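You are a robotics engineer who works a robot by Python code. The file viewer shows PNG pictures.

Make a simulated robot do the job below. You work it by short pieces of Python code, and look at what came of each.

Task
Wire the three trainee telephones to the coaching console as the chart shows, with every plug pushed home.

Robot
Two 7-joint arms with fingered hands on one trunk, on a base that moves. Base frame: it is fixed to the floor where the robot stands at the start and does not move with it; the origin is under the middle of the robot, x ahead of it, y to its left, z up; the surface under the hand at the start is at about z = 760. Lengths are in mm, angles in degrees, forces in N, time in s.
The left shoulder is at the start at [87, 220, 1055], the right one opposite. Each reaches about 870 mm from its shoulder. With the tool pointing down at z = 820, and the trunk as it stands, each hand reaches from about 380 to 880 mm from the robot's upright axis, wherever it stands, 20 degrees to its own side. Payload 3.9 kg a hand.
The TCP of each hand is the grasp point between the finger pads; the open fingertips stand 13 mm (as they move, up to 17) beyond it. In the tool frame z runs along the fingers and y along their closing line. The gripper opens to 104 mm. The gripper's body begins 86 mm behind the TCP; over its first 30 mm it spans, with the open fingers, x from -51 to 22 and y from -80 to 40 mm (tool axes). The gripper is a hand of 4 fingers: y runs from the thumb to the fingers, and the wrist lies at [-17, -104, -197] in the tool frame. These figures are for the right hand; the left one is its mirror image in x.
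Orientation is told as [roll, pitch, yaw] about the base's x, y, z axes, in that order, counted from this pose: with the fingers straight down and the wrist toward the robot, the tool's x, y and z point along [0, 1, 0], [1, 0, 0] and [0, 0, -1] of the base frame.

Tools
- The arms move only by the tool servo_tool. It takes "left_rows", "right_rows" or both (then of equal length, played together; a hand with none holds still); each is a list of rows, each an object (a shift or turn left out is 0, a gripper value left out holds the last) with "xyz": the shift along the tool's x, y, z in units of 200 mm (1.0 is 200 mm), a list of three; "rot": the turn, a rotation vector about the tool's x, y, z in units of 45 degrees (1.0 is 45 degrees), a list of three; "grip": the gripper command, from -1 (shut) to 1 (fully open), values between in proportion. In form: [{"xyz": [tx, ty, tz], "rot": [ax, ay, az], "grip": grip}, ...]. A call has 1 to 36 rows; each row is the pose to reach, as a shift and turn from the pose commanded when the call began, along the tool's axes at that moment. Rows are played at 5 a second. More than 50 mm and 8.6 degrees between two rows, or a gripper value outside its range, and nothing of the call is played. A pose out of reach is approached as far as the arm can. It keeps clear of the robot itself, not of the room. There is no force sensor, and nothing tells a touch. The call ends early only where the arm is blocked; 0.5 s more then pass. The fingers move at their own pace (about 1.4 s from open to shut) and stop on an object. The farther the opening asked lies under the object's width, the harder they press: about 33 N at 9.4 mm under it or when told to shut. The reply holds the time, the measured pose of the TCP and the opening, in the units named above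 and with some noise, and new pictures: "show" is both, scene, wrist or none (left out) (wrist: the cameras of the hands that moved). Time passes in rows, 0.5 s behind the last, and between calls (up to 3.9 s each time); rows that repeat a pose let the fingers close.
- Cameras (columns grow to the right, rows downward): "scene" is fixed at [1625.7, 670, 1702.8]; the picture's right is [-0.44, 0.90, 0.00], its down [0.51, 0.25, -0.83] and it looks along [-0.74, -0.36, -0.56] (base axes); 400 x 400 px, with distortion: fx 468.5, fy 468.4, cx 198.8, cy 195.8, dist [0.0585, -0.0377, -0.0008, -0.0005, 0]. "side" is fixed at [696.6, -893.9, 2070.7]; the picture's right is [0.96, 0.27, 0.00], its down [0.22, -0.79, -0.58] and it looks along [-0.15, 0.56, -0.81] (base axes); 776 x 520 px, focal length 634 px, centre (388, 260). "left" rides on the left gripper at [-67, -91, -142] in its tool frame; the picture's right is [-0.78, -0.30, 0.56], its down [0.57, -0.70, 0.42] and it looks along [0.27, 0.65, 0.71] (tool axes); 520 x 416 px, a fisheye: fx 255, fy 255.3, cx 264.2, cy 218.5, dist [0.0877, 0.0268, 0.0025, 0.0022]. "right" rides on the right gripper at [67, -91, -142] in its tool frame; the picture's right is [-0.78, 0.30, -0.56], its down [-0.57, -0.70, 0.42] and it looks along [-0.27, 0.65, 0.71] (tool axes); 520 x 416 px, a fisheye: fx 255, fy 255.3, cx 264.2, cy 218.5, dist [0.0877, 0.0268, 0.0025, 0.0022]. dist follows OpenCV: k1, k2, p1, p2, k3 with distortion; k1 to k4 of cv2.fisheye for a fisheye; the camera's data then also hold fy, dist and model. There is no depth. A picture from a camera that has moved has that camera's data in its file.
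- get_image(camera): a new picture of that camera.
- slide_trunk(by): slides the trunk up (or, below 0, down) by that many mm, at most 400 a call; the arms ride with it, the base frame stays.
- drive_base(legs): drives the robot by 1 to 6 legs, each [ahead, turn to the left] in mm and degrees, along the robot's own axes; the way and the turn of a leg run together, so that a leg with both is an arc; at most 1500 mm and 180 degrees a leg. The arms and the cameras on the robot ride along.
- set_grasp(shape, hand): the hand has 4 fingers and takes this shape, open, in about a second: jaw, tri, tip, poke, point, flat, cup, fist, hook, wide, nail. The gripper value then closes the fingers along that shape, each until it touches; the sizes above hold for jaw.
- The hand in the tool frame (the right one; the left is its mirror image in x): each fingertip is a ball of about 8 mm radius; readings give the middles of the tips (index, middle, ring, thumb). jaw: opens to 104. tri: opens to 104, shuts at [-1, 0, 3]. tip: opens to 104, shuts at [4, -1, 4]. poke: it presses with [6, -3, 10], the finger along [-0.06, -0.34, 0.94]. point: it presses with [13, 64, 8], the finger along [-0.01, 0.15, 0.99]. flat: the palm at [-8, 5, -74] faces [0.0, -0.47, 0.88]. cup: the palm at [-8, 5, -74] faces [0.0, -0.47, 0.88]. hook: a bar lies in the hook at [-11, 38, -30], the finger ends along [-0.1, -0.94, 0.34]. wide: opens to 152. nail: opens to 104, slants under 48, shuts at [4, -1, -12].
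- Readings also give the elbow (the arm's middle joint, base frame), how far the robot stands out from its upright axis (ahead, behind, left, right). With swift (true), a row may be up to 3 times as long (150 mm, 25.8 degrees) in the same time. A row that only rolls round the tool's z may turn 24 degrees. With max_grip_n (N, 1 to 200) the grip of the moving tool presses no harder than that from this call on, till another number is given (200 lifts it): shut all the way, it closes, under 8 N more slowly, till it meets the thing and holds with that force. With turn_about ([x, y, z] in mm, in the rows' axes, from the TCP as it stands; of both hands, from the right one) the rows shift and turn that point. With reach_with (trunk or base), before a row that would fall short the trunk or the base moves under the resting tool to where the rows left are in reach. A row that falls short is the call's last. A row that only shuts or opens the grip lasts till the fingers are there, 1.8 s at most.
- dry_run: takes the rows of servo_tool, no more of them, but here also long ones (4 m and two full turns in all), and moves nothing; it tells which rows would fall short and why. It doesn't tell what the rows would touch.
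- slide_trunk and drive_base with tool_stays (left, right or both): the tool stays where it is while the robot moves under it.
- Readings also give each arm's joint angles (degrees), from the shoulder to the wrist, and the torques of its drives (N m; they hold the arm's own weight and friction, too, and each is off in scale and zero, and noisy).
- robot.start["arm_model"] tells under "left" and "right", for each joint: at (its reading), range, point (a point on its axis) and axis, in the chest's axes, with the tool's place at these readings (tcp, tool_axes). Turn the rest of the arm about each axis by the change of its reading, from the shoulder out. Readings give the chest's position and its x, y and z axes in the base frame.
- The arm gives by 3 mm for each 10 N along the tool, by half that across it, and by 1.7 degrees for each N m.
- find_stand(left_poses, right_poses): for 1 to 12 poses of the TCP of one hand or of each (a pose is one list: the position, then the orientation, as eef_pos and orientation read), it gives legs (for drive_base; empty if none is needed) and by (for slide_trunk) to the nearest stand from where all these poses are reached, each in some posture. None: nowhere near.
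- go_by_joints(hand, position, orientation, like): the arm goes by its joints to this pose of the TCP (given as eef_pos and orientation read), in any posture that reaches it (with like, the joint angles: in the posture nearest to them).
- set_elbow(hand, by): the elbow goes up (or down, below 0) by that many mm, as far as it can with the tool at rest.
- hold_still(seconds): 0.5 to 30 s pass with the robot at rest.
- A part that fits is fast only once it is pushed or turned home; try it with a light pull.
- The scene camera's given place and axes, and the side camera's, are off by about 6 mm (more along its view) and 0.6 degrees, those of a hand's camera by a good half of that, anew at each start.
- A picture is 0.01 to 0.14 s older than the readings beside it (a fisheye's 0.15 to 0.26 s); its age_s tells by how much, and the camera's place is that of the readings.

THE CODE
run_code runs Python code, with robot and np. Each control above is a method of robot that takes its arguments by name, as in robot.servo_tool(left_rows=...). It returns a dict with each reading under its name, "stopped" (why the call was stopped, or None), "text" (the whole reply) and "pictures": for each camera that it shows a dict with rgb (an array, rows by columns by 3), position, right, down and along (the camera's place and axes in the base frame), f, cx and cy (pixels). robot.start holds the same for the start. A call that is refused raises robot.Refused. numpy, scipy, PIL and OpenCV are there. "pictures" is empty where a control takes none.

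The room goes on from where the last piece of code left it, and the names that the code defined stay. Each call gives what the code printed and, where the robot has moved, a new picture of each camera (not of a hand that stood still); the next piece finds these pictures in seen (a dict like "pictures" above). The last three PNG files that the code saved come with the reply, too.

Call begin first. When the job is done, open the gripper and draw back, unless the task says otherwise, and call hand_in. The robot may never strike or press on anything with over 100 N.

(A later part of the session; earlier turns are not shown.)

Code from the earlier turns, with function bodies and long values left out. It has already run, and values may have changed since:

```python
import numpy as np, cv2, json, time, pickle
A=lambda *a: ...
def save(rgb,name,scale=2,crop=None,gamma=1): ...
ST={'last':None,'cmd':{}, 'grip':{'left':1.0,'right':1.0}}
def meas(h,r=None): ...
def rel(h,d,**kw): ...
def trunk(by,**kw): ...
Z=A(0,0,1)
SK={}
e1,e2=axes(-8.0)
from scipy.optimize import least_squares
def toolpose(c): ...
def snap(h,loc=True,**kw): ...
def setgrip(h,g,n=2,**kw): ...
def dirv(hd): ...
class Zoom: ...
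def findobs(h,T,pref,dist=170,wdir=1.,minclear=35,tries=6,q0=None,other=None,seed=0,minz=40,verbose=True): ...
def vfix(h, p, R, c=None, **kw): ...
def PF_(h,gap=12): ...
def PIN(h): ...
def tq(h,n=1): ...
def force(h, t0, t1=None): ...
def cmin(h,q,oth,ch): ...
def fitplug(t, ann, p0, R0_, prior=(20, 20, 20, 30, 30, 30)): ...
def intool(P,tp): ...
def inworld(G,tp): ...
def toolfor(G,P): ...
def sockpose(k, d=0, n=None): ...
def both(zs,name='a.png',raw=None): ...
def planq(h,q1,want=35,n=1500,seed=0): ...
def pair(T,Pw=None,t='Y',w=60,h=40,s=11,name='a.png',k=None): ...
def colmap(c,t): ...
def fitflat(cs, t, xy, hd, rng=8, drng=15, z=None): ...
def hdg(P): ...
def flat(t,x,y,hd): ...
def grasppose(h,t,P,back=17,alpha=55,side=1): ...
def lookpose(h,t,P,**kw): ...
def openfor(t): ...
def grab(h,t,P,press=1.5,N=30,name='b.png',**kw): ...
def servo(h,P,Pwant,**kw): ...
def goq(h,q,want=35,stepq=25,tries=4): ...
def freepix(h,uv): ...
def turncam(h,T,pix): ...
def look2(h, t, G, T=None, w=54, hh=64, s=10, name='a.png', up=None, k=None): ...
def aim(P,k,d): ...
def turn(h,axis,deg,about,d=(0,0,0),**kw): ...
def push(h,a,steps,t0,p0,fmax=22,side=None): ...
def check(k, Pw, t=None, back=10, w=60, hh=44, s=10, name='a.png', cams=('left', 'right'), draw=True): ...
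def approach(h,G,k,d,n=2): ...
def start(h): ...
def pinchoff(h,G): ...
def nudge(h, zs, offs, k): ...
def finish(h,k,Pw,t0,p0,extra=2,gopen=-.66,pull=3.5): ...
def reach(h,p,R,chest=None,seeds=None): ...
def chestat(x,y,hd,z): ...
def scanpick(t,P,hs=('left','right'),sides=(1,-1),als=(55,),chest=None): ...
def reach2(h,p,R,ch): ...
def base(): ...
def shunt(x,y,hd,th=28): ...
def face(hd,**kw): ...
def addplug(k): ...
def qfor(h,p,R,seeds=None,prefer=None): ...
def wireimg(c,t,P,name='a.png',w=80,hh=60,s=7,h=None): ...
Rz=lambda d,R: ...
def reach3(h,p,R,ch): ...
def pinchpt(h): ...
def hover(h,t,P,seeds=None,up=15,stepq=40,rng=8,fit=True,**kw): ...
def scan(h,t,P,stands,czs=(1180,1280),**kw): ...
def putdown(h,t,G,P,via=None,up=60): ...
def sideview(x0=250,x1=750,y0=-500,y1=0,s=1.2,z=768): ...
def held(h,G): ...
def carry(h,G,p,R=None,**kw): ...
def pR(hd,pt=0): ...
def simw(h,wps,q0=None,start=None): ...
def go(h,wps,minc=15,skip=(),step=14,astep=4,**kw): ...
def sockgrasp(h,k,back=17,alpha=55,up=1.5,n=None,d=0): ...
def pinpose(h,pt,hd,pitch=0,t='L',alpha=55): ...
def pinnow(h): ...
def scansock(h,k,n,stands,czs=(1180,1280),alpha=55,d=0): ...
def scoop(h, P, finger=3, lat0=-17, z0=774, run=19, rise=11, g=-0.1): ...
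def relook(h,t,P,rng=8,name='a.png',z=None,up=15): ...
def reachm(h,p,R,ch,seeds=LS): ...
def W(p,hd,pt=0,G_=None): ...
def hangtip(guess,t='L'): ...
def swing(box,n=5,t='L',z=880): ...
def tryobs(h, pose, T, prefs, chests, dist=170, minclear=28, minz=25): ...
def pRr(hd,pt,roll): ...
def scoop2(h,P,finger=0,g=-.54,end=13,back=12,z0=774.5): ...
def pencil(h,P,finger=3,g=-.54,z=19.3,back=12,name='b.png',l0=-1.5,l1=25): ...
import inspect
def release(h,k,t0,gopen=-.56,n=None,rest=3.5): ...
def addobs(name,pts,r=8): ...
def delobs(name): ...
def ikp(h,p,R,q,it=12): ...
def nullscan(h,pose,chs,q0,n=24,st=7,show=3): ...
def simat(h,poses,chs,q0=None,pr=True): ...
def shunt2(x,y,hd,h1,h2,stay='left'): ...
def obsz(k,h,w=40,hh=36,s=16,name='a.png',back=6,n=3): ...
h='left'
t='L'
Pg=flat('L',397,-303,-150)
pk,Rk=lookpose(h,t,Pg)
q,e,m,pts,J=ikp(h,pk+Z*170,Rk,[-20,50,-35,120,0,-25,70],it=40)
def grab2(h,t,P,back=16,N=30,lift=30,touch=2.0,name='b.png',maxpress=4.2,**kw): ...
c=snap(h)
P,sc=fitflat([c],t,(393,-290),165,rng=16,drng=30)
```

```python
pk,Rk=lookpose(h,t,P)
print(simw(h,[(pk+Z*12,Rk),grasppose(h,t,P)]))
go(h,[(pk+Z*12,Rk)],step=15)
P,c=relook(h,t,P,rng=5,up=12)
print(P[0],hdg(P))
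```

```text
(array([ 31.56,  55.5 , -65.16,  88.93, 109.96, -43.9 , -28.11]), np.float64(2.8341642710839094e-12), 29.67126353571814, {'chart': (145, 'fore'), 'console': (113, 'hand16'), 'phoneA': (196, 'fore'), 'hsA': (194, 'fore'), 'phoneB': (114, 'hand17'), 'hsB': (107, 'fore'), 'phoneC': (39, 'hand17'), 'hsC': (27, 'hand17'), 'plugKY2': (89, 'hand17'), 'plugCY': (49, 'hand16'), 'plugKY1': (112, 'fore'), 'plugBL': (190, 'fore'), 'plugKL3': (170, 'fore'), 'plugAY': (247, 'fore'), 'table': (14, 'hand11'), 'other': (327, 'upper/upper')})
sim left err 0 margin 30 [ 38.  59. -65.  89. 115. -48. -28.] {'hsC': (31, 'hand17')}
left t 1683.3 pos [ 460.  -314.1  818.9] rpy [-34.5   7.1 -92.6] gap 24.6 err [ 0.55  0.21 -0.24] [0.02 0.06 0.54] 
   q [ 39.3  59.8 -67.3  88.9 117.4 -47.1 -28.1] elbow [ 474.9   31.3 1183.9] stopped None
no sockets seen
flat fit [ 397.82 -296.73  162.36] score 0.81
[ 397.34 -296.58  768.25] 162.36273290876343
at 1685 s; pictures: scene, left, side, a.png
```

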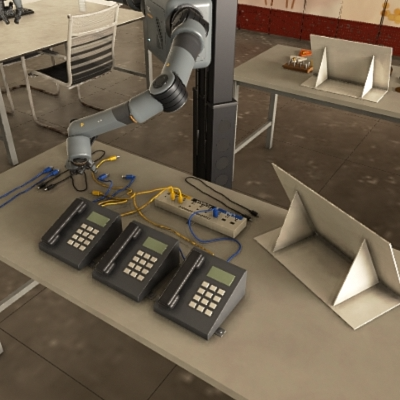

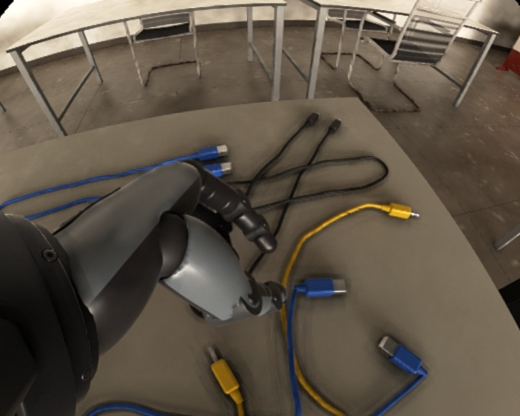

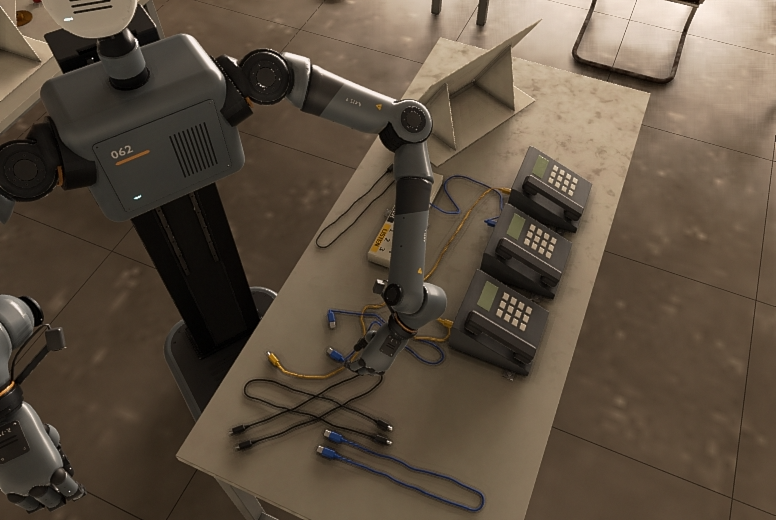

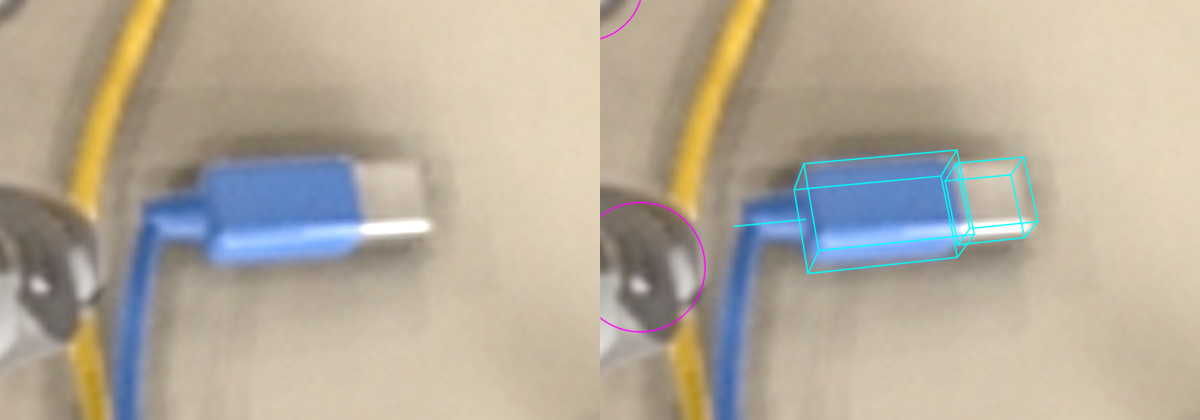

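```python
def down(h,t,P,back=16,touch=1.6,maxpress=4.2,backoff=.5,**kw):
    p,R=grasppose(h,t,P,back=back,**kw)
    vfix(h,p+Z*22,R,step=12); vfix(h,p+Z*6,R,step=5)
    ds=[]
    for i in range(3):
        robot.hold_still(seconds=.5); ds.append(p+Z*6-toolpose(snap(h,verbose=False))[0])
    d=np.mean(ds,0); print('mean corr',d)
    t0=tq(h,3); rel(h,d-Z*5,step=2,quiet=True,hold=1); pr=-1
    while True:
        F=force(h,t0,tq(h,2))
        if F[2]>touch or pr>=maxpress: break
        rel(h,-Z*.7,quiet=True,hold=1); pr+=.7
    print('pressed %.1f'%pr,'F',F)
    if backoff: rel(h,Z*backoff,quiet=True,hold=1)
    return t0
def zplug(h,t,P,draw=True):
    c=snap(h,verbose=False); z=Zoom(c,P[0]-P[1][:,0]*10,w=64,h=48,s=8)
    if draw: z.plug(t,*P)
    return z
P=flat('L',P[0][0],P[0][1],hdg(P)-1.2)
setgrip(h,-.58)
t0=down(h,t,P,back=15)
z0=zplug(h,t,P)
r=setgrip(h,-1,n=5,max_grip_n=8); print(r['left_finger_gap'],force(h,t0),A(r['left_fingertips'])[[0,3]])
z1=zplug(h,t,P); both([z0,z1],'b.png')
```

```text
vfix d [-42.3   11.37 -23.93] [ 0.06 -0.16 -1.46]
vfix d [  1.45   0.85 -18.15] [-0.12  0.32 -0.34]
mean corr [-0.75 -1.1   0.35]
pressed 1.1 F [0.55 0.23 3.5 ]
8.9 [-0.53  1.18  3.43] [[ -7.2  10.6   4.1]
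 [  0.2 -13.6   3.4]]
at 1702 s; pictures: scene, left, side, b.png
```

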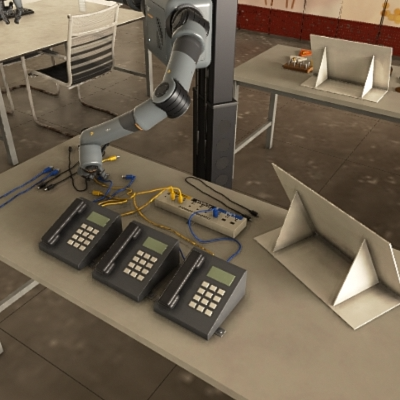

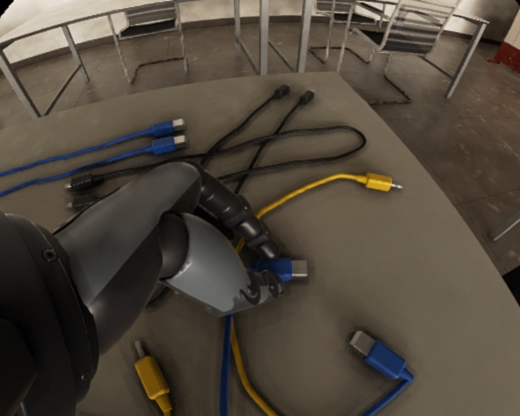

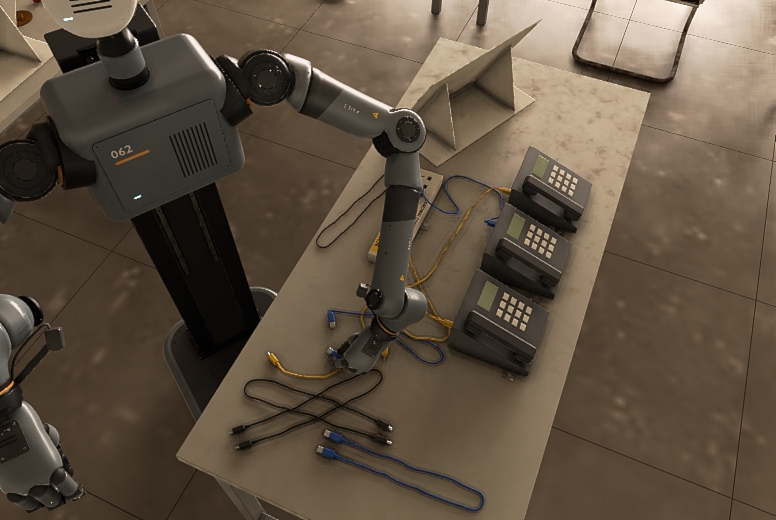

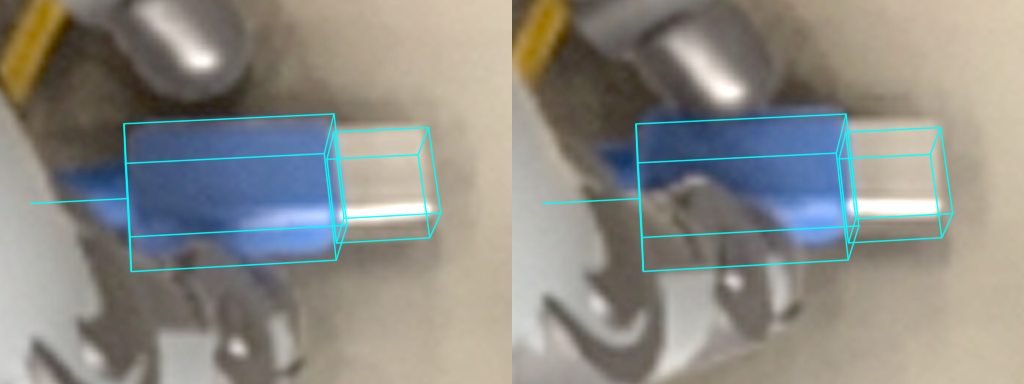

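```python
def firm(h,t,P,Ns=(16,26),lift=30,name='b.png'):
    G=intool(P,toolpose(snap(h,verbose=False))); gs=[]; zs=[]
    r=setgrip(h,-1,n=2,max_grip_n=Ns[0]); gs.append(r[h+'_finger_gap'])
    rel(h,Z*4,step=2,quiet=True); gs.append(ST['last'][h+'_finger_gap'])
    zs.append(zplug(h,t,held(h,G)))
    r=setgrip(h,-1,n=2,max_grip_n=Ns[1]); gs.append(r[h+'_finger_gap'])
    rel(h,Z*(lift-4),step=7,quiet=True); gs.append(ST['last'][h+'_finger_gap'])
    zs.append(zplug(h,t,inworld(G,meas(h)))); both(zs,name); print('gaps',gs,A(ST['last'][h+'_fingertips'])[[0,3]].tolist()); return G
G=firm(h,t,P)
```

```text
gaps [8.8, 8.8, 7.7, 7.6] [[-7.9, 10.4, 2.8], [-0.3, -13.3, 3.8]]
at 1706 s; pictures: scene, left, side, b.png
```

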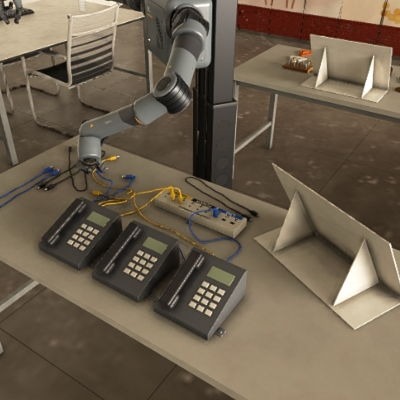

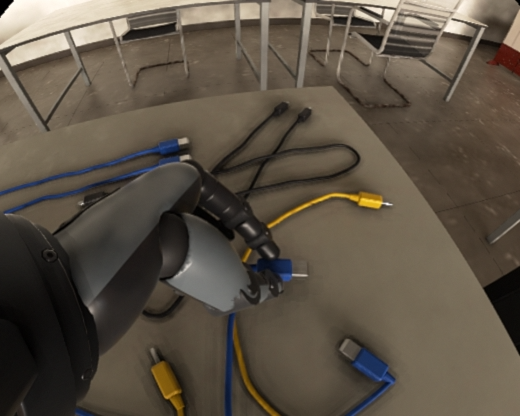

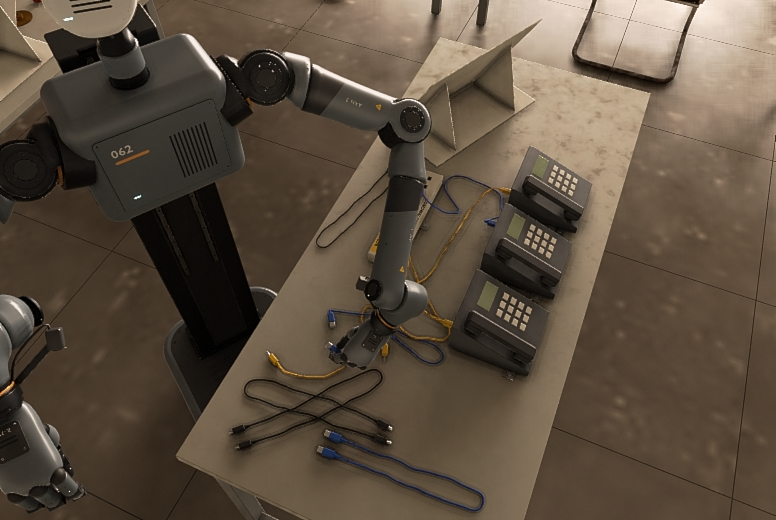

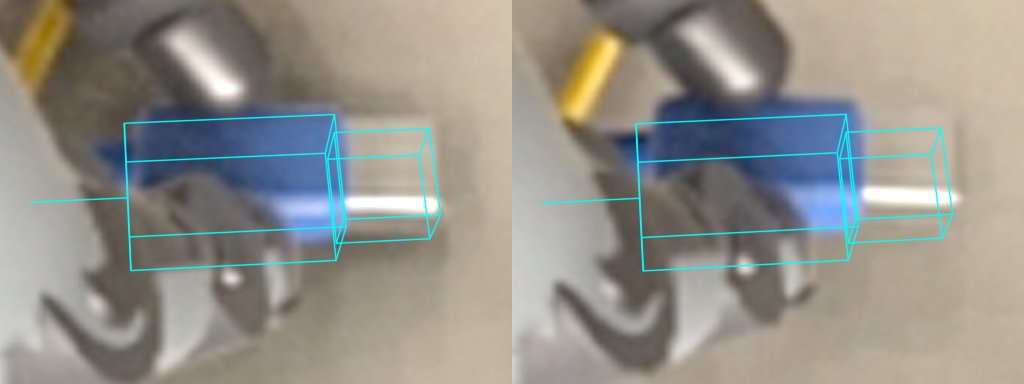

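```python
k='CL'
go(h,[W((405,-300,850),165),W((460,-310,900),-150),W((540,-290,930),-100)],step=16)
print(ST['last']['left_finger_gap'])
go(h,[W((600,-210,950),-50),W((620,-100,930),-8)],step=16)
print(ST['last']['left_finger_gap'])
save(sideview(300,800,-450,100,1.6),'b.png',1)
```

```text
sim left err 0 margin 16 [-10.  65. -31. 128.   4. -54. 122.] {}
left t 1712.7 pos [ 542.7 -268.3  934.7] rpy [-34.4   7.4   4.4] gap 8.1 err [-1.15  2.15  0.19] [0.13 0.25 0.19] 
   q [ -9.3  66.9 -31.6 128.5   4.6 -53.6 124.3] elbow [ 364.5  182.2 1164.8] stopped None
8.1
sim left err 0 margin 14 [  -5.   -4.    3.  109.  -48. -101.  135.] {}
left t 1717.9 pos [599.4 -97.  934.4] rpy [-34.7   7.2  96.3] gap 8.0 err [-0.93 -0.17 -0.11] [-0.02 -0.15  0.12] 
   q [  -6.9   22.4  -12.5  113.6  -22.8 -114.5  155.7] elbow [ 266.2   63.7 1021.9] stopped None
8.0
at 1718 s; pictures: scene, left, side, b.png
```

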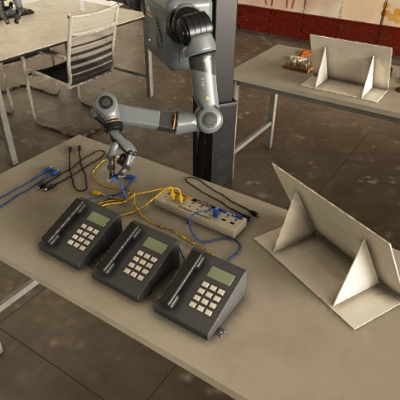

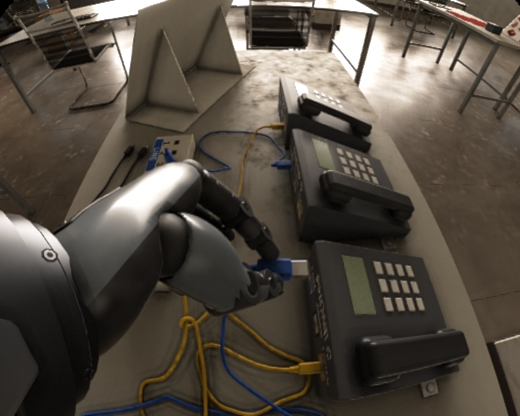

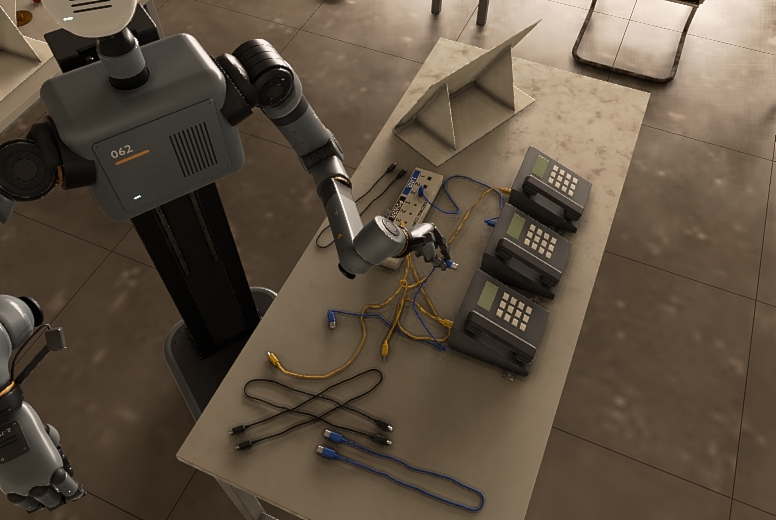

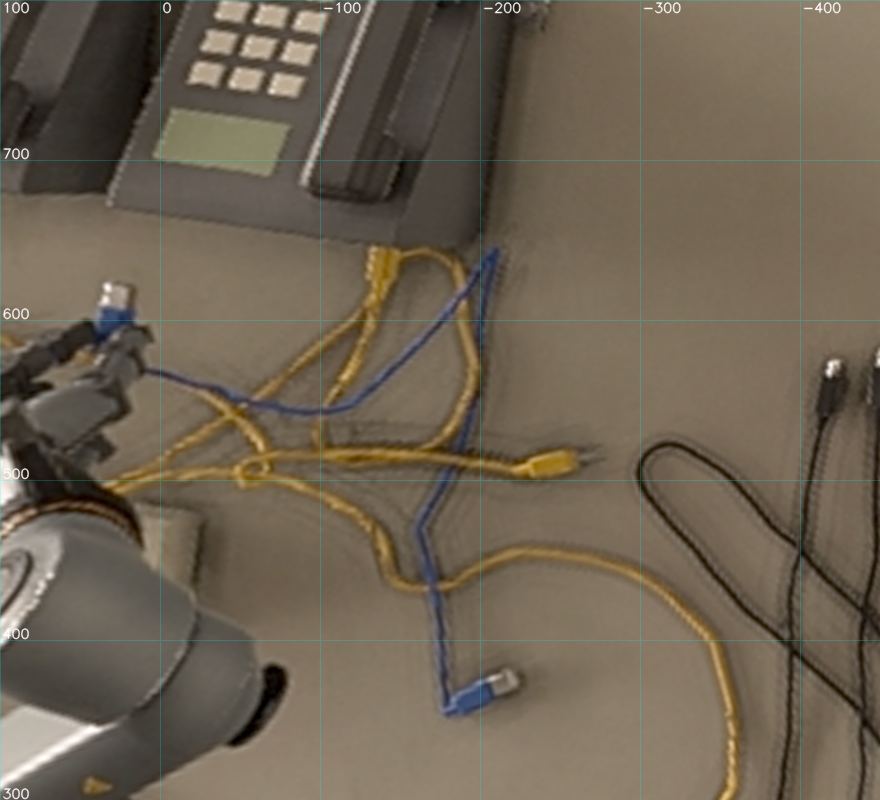

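```python
go(h,[W((632,-70,850),-8),toolfor(G,sockpose(k,32))],step=12)
print(ST['last']['left_finger_gap'])
addobs('cordlow',[(470,50,850),(620,-150,815),(430,-160,790),(640,-250,800),(470,50,770),(620,-150,770),(430,-160,770),(640,-250,770)],2)
qs=[findobs('right',SK[k]-e1*18,pref,dist=170,minclear=25,minz=35,wdir=1.6) for pref in [(-.45,-.8,.35),(-.3,-.9,.3)]]
o=tryobs('left',toolfor(G,sockpose(k,15)),SK[k]-e1*18,[(-.45,-.8,.35)],[(2,-140,-30,1250),(2,-140,-42,1230)],minclear=25,minz=35)
```

```text
sim left err 0 margin 11 [ -9.   0.   4.  90. -42. -84. 150.] {'plugKY2': (30, 'hand13')}
left t 1720.9 pos [615.8 -63.8 806.5] rpy [-34.8   7.1  96.2] gap 8.0 err [-0.48  0.33  1.79] [ 0.09 -0.24  0.04] 
   q [-10.3  12.6  -6.1  92.7 -31.  -90.5 158.2] elbow [ 222.7   41.4 1005.6] stopped None
8.0
obs right cost 4.1 q [ 36.  -6. -53.  61.  76. -76.  87.] cam [ 499. -313.  956.] d 326 dir [-0.46 -0.75  0.48] pix [ 72. 116.] {'cordlow': (30, 'hand1'), 'table': (48, 'hand2')}
obs right cost 4.0 q [ 48.  -6. -62.  47. 104. -70. 101.] cam [ 520. -340.  916.] d 322 dir [-0.4  -0.84  0.36] pix [ 72. 181.] {'cordlow': (30, 'hand1'), 'table': (45, 'hand4'), 'other': (35, 'hand6/hand17')}
chest (2, -140, -30, 1250) worker err 0 margin 23 [  3.   0.  -4.  86. -43. -89. 146.]
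obs right cost 3.5 q [ 46.  -2. -43.  54.  82. -88.  84.] cam [ 569. -305.  955.] d 294 dir [-0.28 -0.8   0.53] pix [ 83. 106.] {'cordlow': (29, 'hand1'), 'other': (39, 'hand6/hand17')}
chest (2, -140, -42, 1230) worker err 0 margin 23 [ -5.   0.   8.  98. -42. -91. 142.]
obs right cost 4.7 q [ 59.  -6. -69.  51.  65. -45.  61.] cam [ 538. -305.  989.] d 321 dir [-0.35 -0.73  0.59] pix [ 72. 223.] {'cordlow': (30, 'hand0'), 'table': (41, 'hand11')}
at 1721 s; pictures: scene, left, side
```

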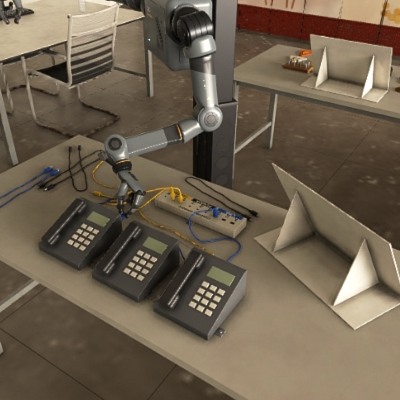

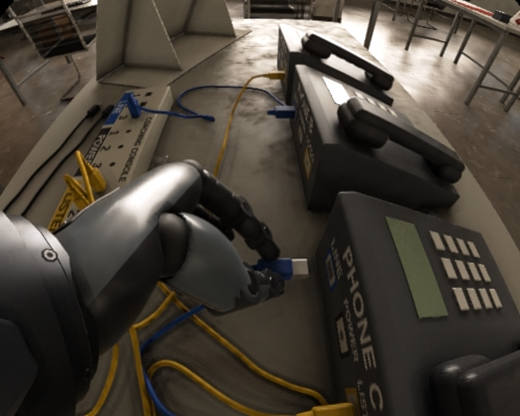

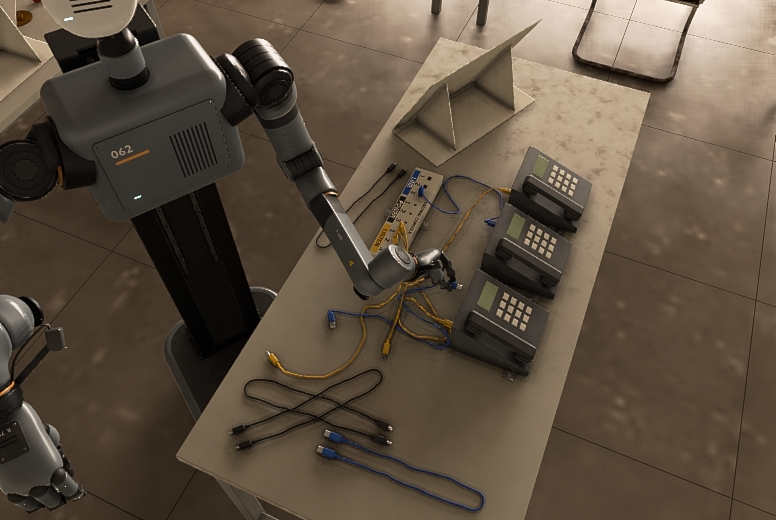

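```python
o=tryobs('left',toolfor(G,sockpose(k,15)),SK[k]-e1*18,[(-.4,-.85,.3),(-.3,-.9,.15)],[(2,-140,-20,1220),(2,-140,-10,1200)],minclear=22,minz=30)
```

```text
chest (2, -140, -20, 1220) worker err 0 margin 22 [ 11.  -1. -13.  82. -42. -93. 144.]
obs right cost 3.1 q [ 51.   5. -40.  51.  99. -97. 155.] cam [ 603. -332.  875.] d 277 dir [-0.17 -0.95  0.27] pix [ 74. 336.] {'cordlow': (27, 'hand0'), 'other': (32, 'hand5/hand16')}
obs right cost 4.3 q [ 47.  12. -43.  60.  91. -92.  85.] cam [ 601. -312.  946.] d 287 dir [-0.17 -0.85  0.51] pix [ 71. 116.] {'cordlow': (26, 'hand1'), 'table': (45, 'hand2'), 'other': (47, 'hand6/hand17')}
chest (2, -140, -10, 1200) worker err 0 margin 20 [ 19.  -3. -23.  75. -38. -95. 146.]
obs right cost 3.0 q [ 30.  25. -32.  78. 107. -87.  89.] cam [ 582. -325.  917.] d 289 dir [-0.24 -0.88  0.4 ] pix [114.  74.] {'cordlow': (26, 'hand2'), 'table': (43, 'hand14'), 'other': (32, 'hand5/hand17')}
obs right cost 3.7 q [ 35.  21. -30.  64. 110. -92.  77.] cam [ 605. -338.  910.] d 294 dir [-0.15 -0.91  0.38] pix [143.  77.] {'cordlow': (24, 'hand2'), 'table': (35, 'hand14'), 'other': (32, 'hand5/hand17')}
at 1721 s; pictures: none, as the robot has not moved
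```

```python
goq('right',qs[1],want=28)
zo,zw,P,tp=look2(h,t,G,T=SK[k]-e1*28,w=70,hh=56,s=10)
```

```text
goq vias 0 clear 27
right t 1726.9 pos [ 457.7 -180.4  860. ] rpy [-114.6   74.5  147.8] gap 15.2 err [-0.49 -0.41 -0.84] [ 0.07 -0.01 -0.02] 
   q [ 52.6  -4.8 -69.7  45.7 115.1 -66.1  98.8] elbow [ 136.1 -439.5 1114.8] stopped None
right clear {'cordlow': (29, 'hand1')}
loc left ['KL1', 'KP1', 'KP2', 'KP3', 'CP'] shift [ 0.59 -2.59  0.24] [-0.01  0.04  0.02] rms 0.05
loc right ['CL', 'CP'] shift [ 0.33 -0.17  0.09] [ 0.03  0.   -0.  ] rms 0.03
pred right {'tip': [441.0, 258.0], 'base': [326.0, 270.0], 'rear': [69.0, 296.0], 'boot': [-33.0, 307.0]}
pred left {'tip': [445.0, 284.0], 'base': [327.0, 276.0], 'rear': [62.0, 259.0], 'boot': [-43.0, 252.0]}
at 1728 s; pictures: scene, right, side
```

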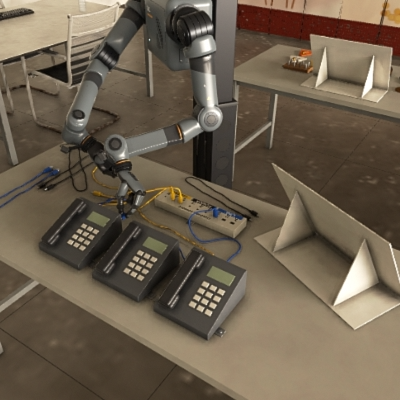

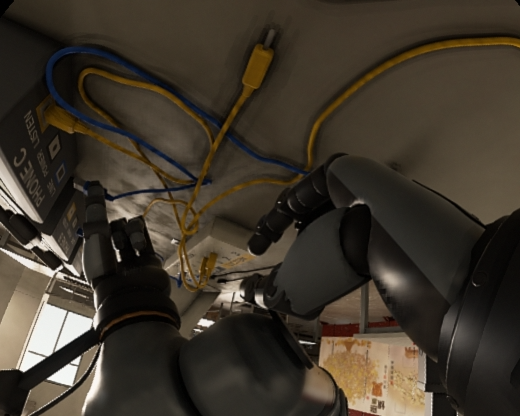

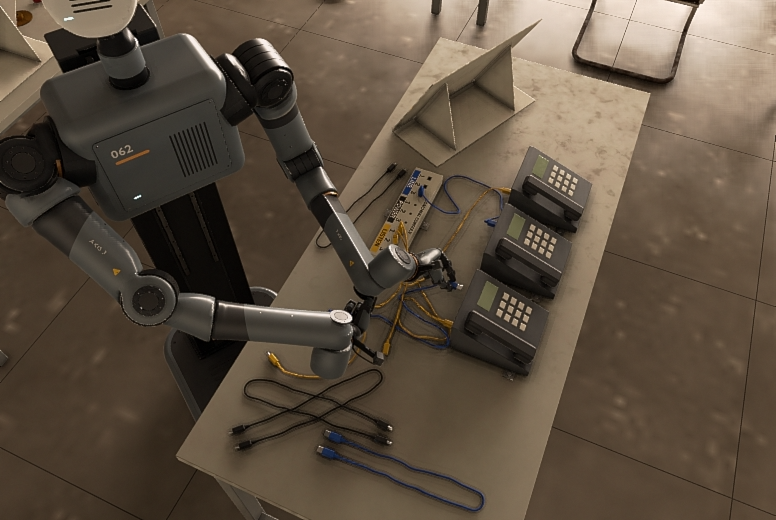

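```python
zo,zw,P,tp=look2(h,t,G,T=SK[k]-e1*28,w=66,hh=56,s=10)
```

```text
loc left ['KL1', 'KP1', 'KP2', 'KP3', 'CP'] shift [ 0.46 -2.81  0.35] [-0.    0.04  0.02] rms 0.05
loc right ['CL', 'CP'] shift [ 0.34 -0.2   0.12] [ 0.02 -0.01 -0.  ] rms 0.03
pred right {'tip': [421.0, 258.0], 'base': [306.0, 270.0], 'rear': [48.0, 296.0], 'boot': [-54.0, 307.0]}
pred left {'tip': [425.0, 284.0], 'base': [306.0, 276.0], 'rear': [41.0, 259.0], 'boot': [-64.0, 252.0]}
at 1729 s; pictures: scene, side, a.png
```

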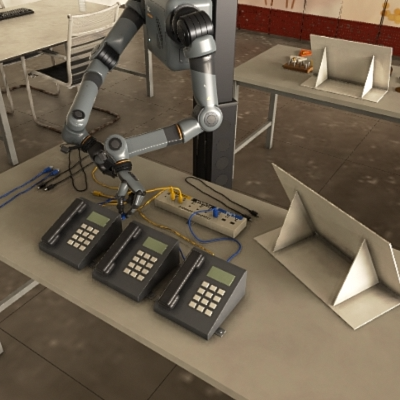

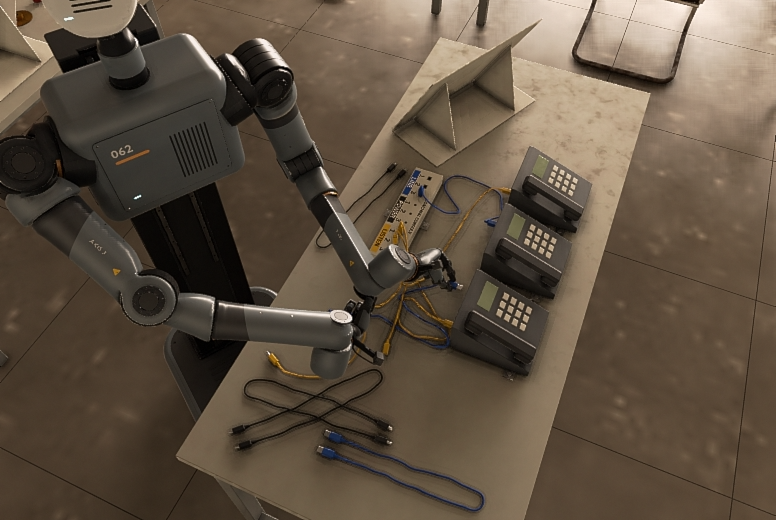

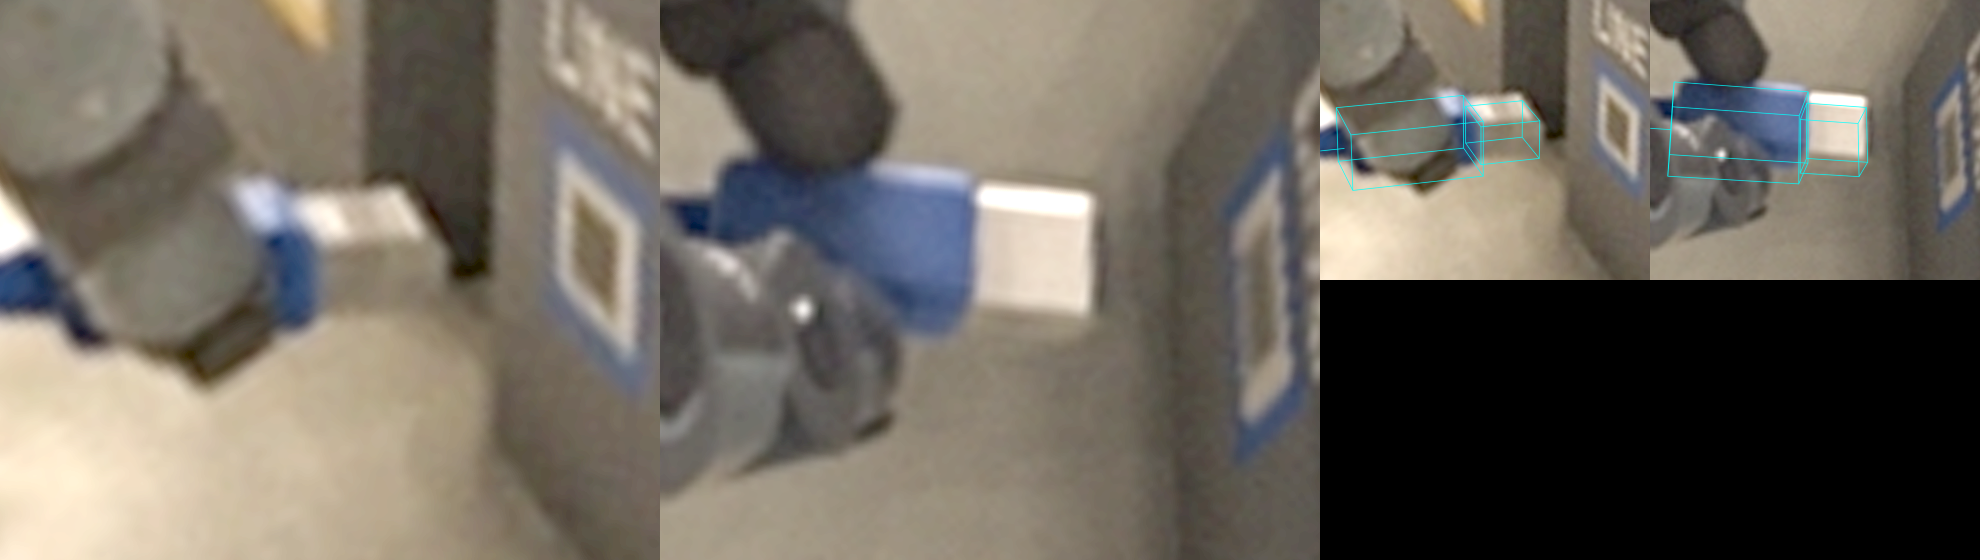

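```python
from scipy.spatial.transform import Rotation as Rot
def fitpts(ann,P,prior=(4,4,4,8,10,10)):
    def pose(x): return P[0]+P[1]@x[:3],P[1]@Rot.from_rotvec(np.radians(x[3:])).as_matrix()
    def res(x):
        p,R=pose(x); return np.r_[np.concatenate([(z.px(p+R@A(q))-A(u,v))/z.s/.5 for z,q,u,v in ann]),x/A(prior)]
    s=least_squares(res,np.zeros(6)); print('fit dx',s.x,'res mm',np.round(s.fun[:-6]*.5,1)); return pose(s.x)
a_,b_=5.6,4
ann=[(zw,(0,a_,b_),318,184),(zw,(12,a_,b_),432,194),(zw,(12,-a_,b_),428,318),(zw,(0,-a_,b_),315,309),
     (zo,(0,a_,b_),297,195),(zo,(12,a_,b_),403,187),(zo,(12,-a_,b_),428,235),(zo,(0,-a_,b_),320,247),(zo,(12,-a_,-b_),440,300),(zo,(-31,0,0),0,285)]
P1=fitpts(ann,P)
G=intool(P1,tp)
servo(h,P1,sockpose(k,22))
Pw=approach(h,G,k,15); zs=check(k,Pw)
```

```text
fit dx [ 0.15  1.57  0.92  7.02 -0.4  -0.7 ] res mm [-0.1  0.8  0.6  0.8  0.8 -0.7 -0.2 -0.7 -0.7 -0.   0.2 -0.4  0.8 -0.1 -0.2 -0.1 -0.7  0.5 -0.5  0.2]
servo d [ 8.2  -2.27 -2.42] [-7.03  1.41  0.65]
servo d [ 8.43 -1.11  0.02] [-0.22 -0.05 -0.13]
servo d [-0.91 -0.21  0.71] [-0.22 -0.02 -0.17]
at 1733 s; pictures: scene, left, side, a.png
```

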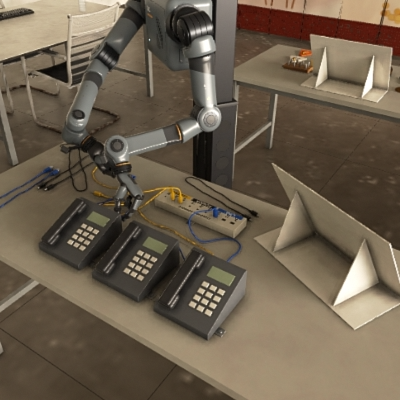

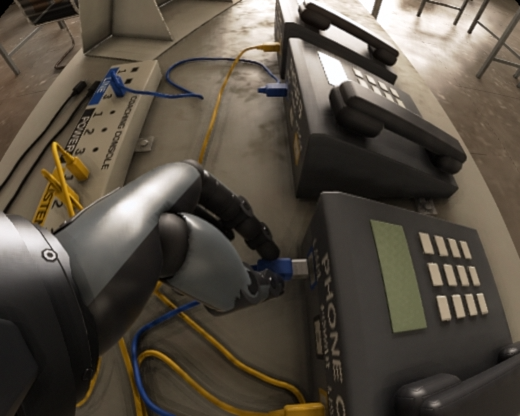

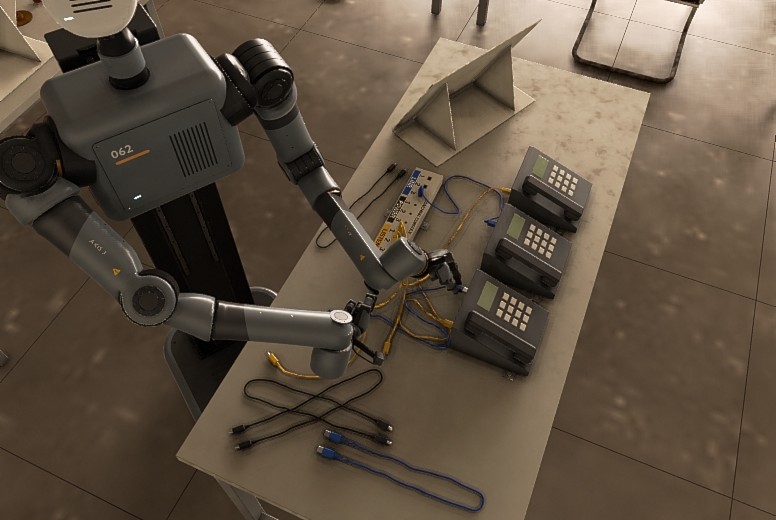

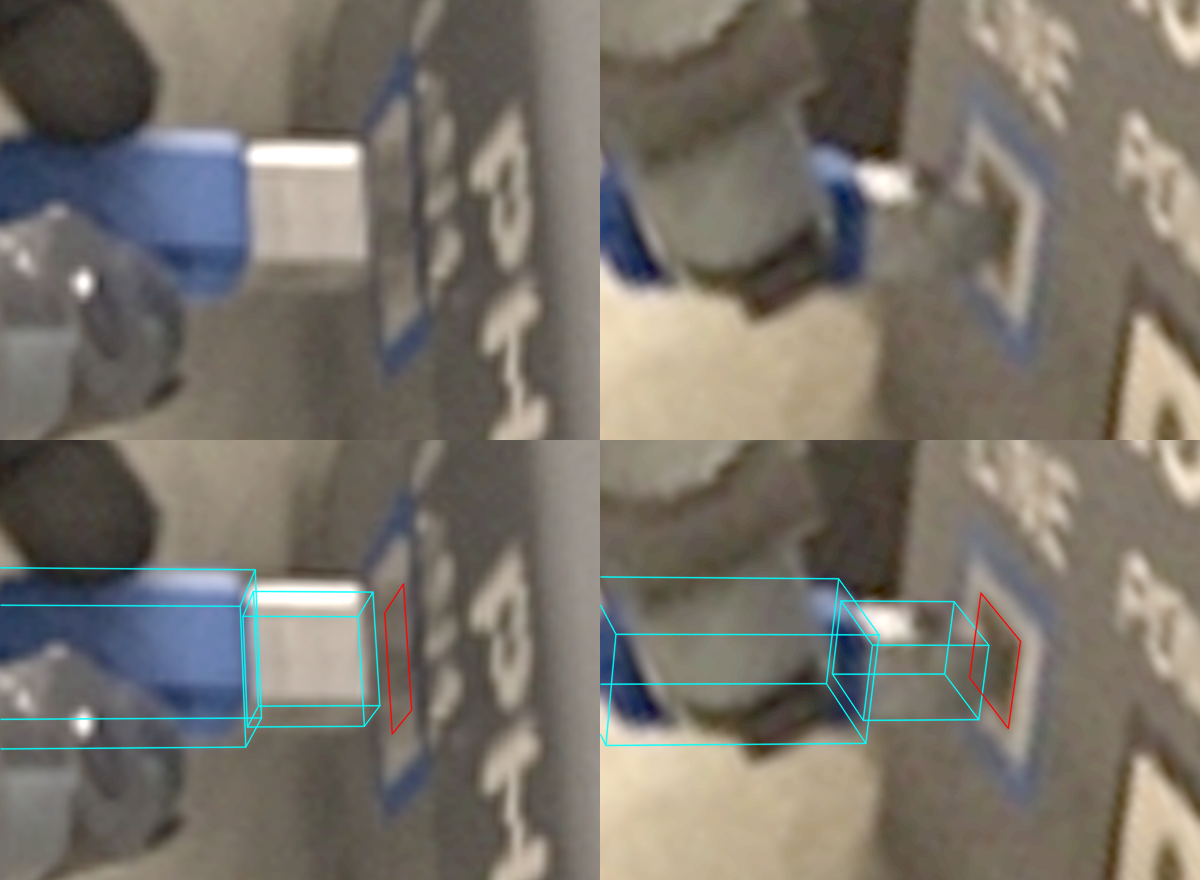

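```python
nudge(h,zs,[-4,-1],k)
t0,p0=start(h)
push(h,e1,[2.5,2,2,2,2,1.5,1.5,1.5],t0,p0,fmax=9)
zs=check(k,aim(Pw,k,5))
```

```text
nudge [-0.06 -0.44  0.07]
cmd 2.5 meas 0.9 side [0.  0.1 0.4] F [-1. -0.  0.] gap 7.9
cmd 4.5 meas 3.4 side [0.2 1.5 0.8] F [-4.  1.  1.] gap 7.9
cmd 6.5 meas 3.8 side [0.  0.  0.2] F [-6.  0.  1.] gap 7.1
cmd 8.5 meas 4.3 side [0.1 0.9 1.2] F [-7.  2.  0.] gap 6.7
cmd 10.5 meas 4.4 side [0.1 0.6 1.5] F [-8.  2.  0.] gap 6.7
cmd 12.0 meas 5.1 side [0.3 1.8 0.8] F [-10.   3.  -0.] gap 6.5
force limit
at 1741 s; pictures: scene, left, side, a.png
```

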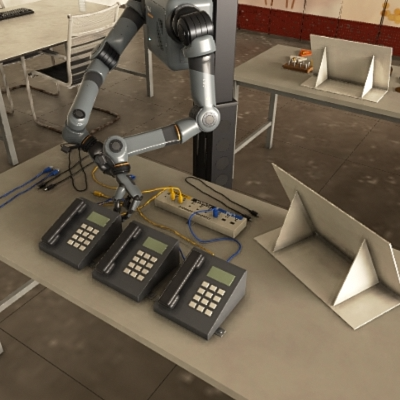

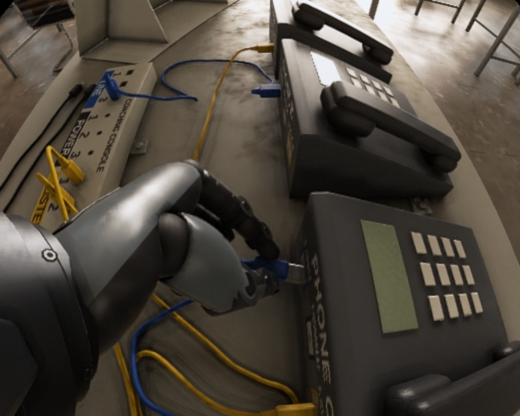

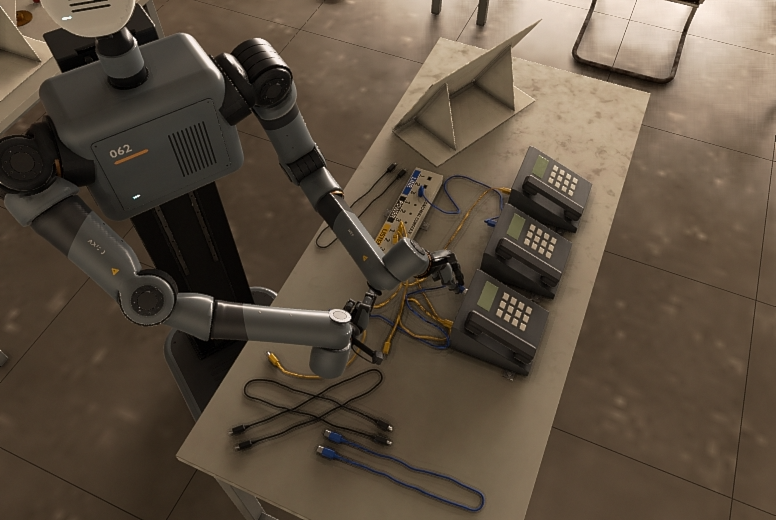

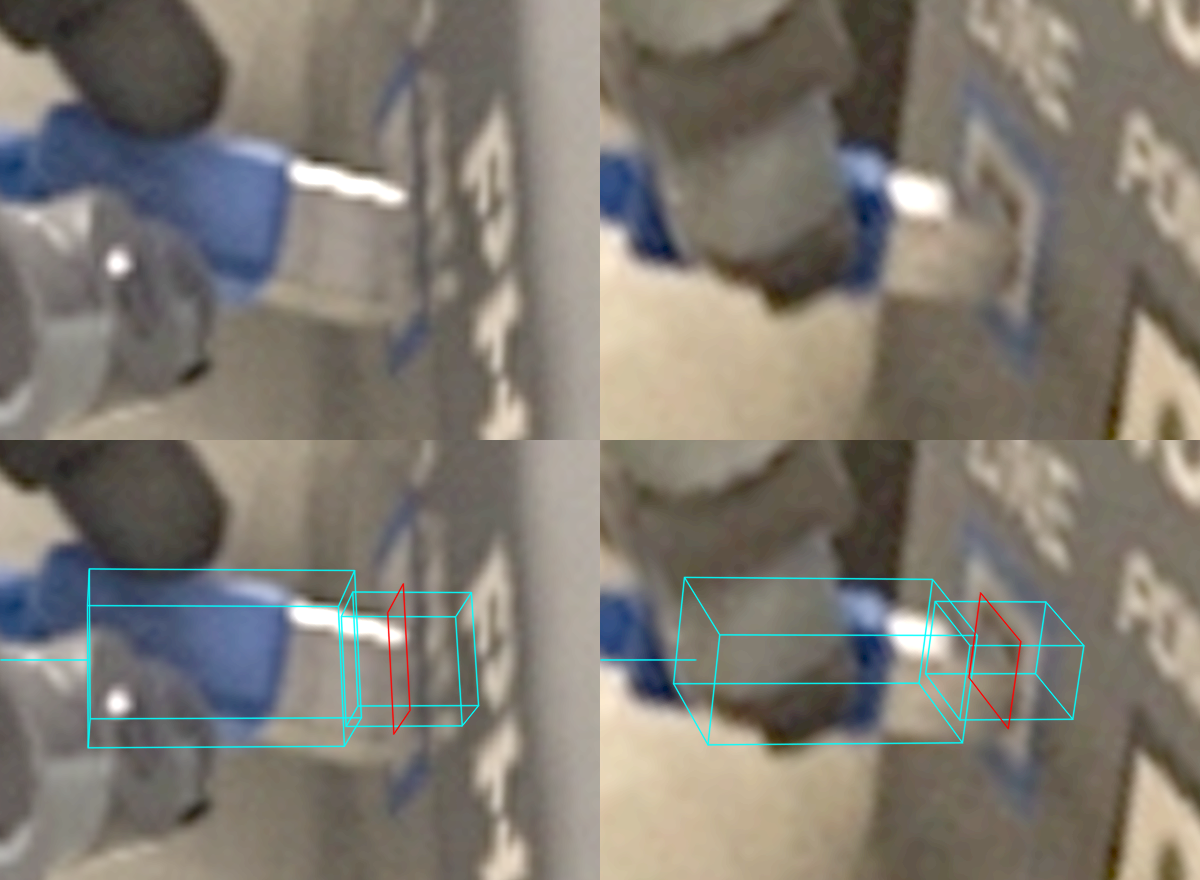

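```python
rel(h,-e1*19,step=3,quiet=True,hold=1); print(force(h,t0),ST['last']['left_finger_gap'],A(ST['last']['left_fingertips'])[[0,3]])
zo,zw,P,tp=look2(h,t,G,T=SK[k]-e1*20,w=60,hh=50,s=11)
```

```text
[ 0.21  0.32 -0.09] 8.1 [[ -7.8  10.    3.9]
 [ -2.  -13.7   4. ]]
loc left ['KL1', 'KL2', 'KP1', 'KP2', 'KP3'] shift [ 0.19 -1.86 -0.35] [0.07 0.03 0.01] rms 0.05
loc right ['CL', 'CP'] shift [0.58 0.35 0.64] [-0.01 -0.09 -0.02] rms 0.03
pred right {'tip': [426.0, 267.0], 'base': [301.0, 282.0], 'rear': [20.0, 315.0], 'boot': [-91.0, 328.0]}
pred left {'tip': [428.0, 282.0], 'base': [299.0, 277.0], 'rear': [9.0, 264.0], 'boot': [-105.0, 259.0]}
at 1743 s; pictures: scene, left, side, a.png
```

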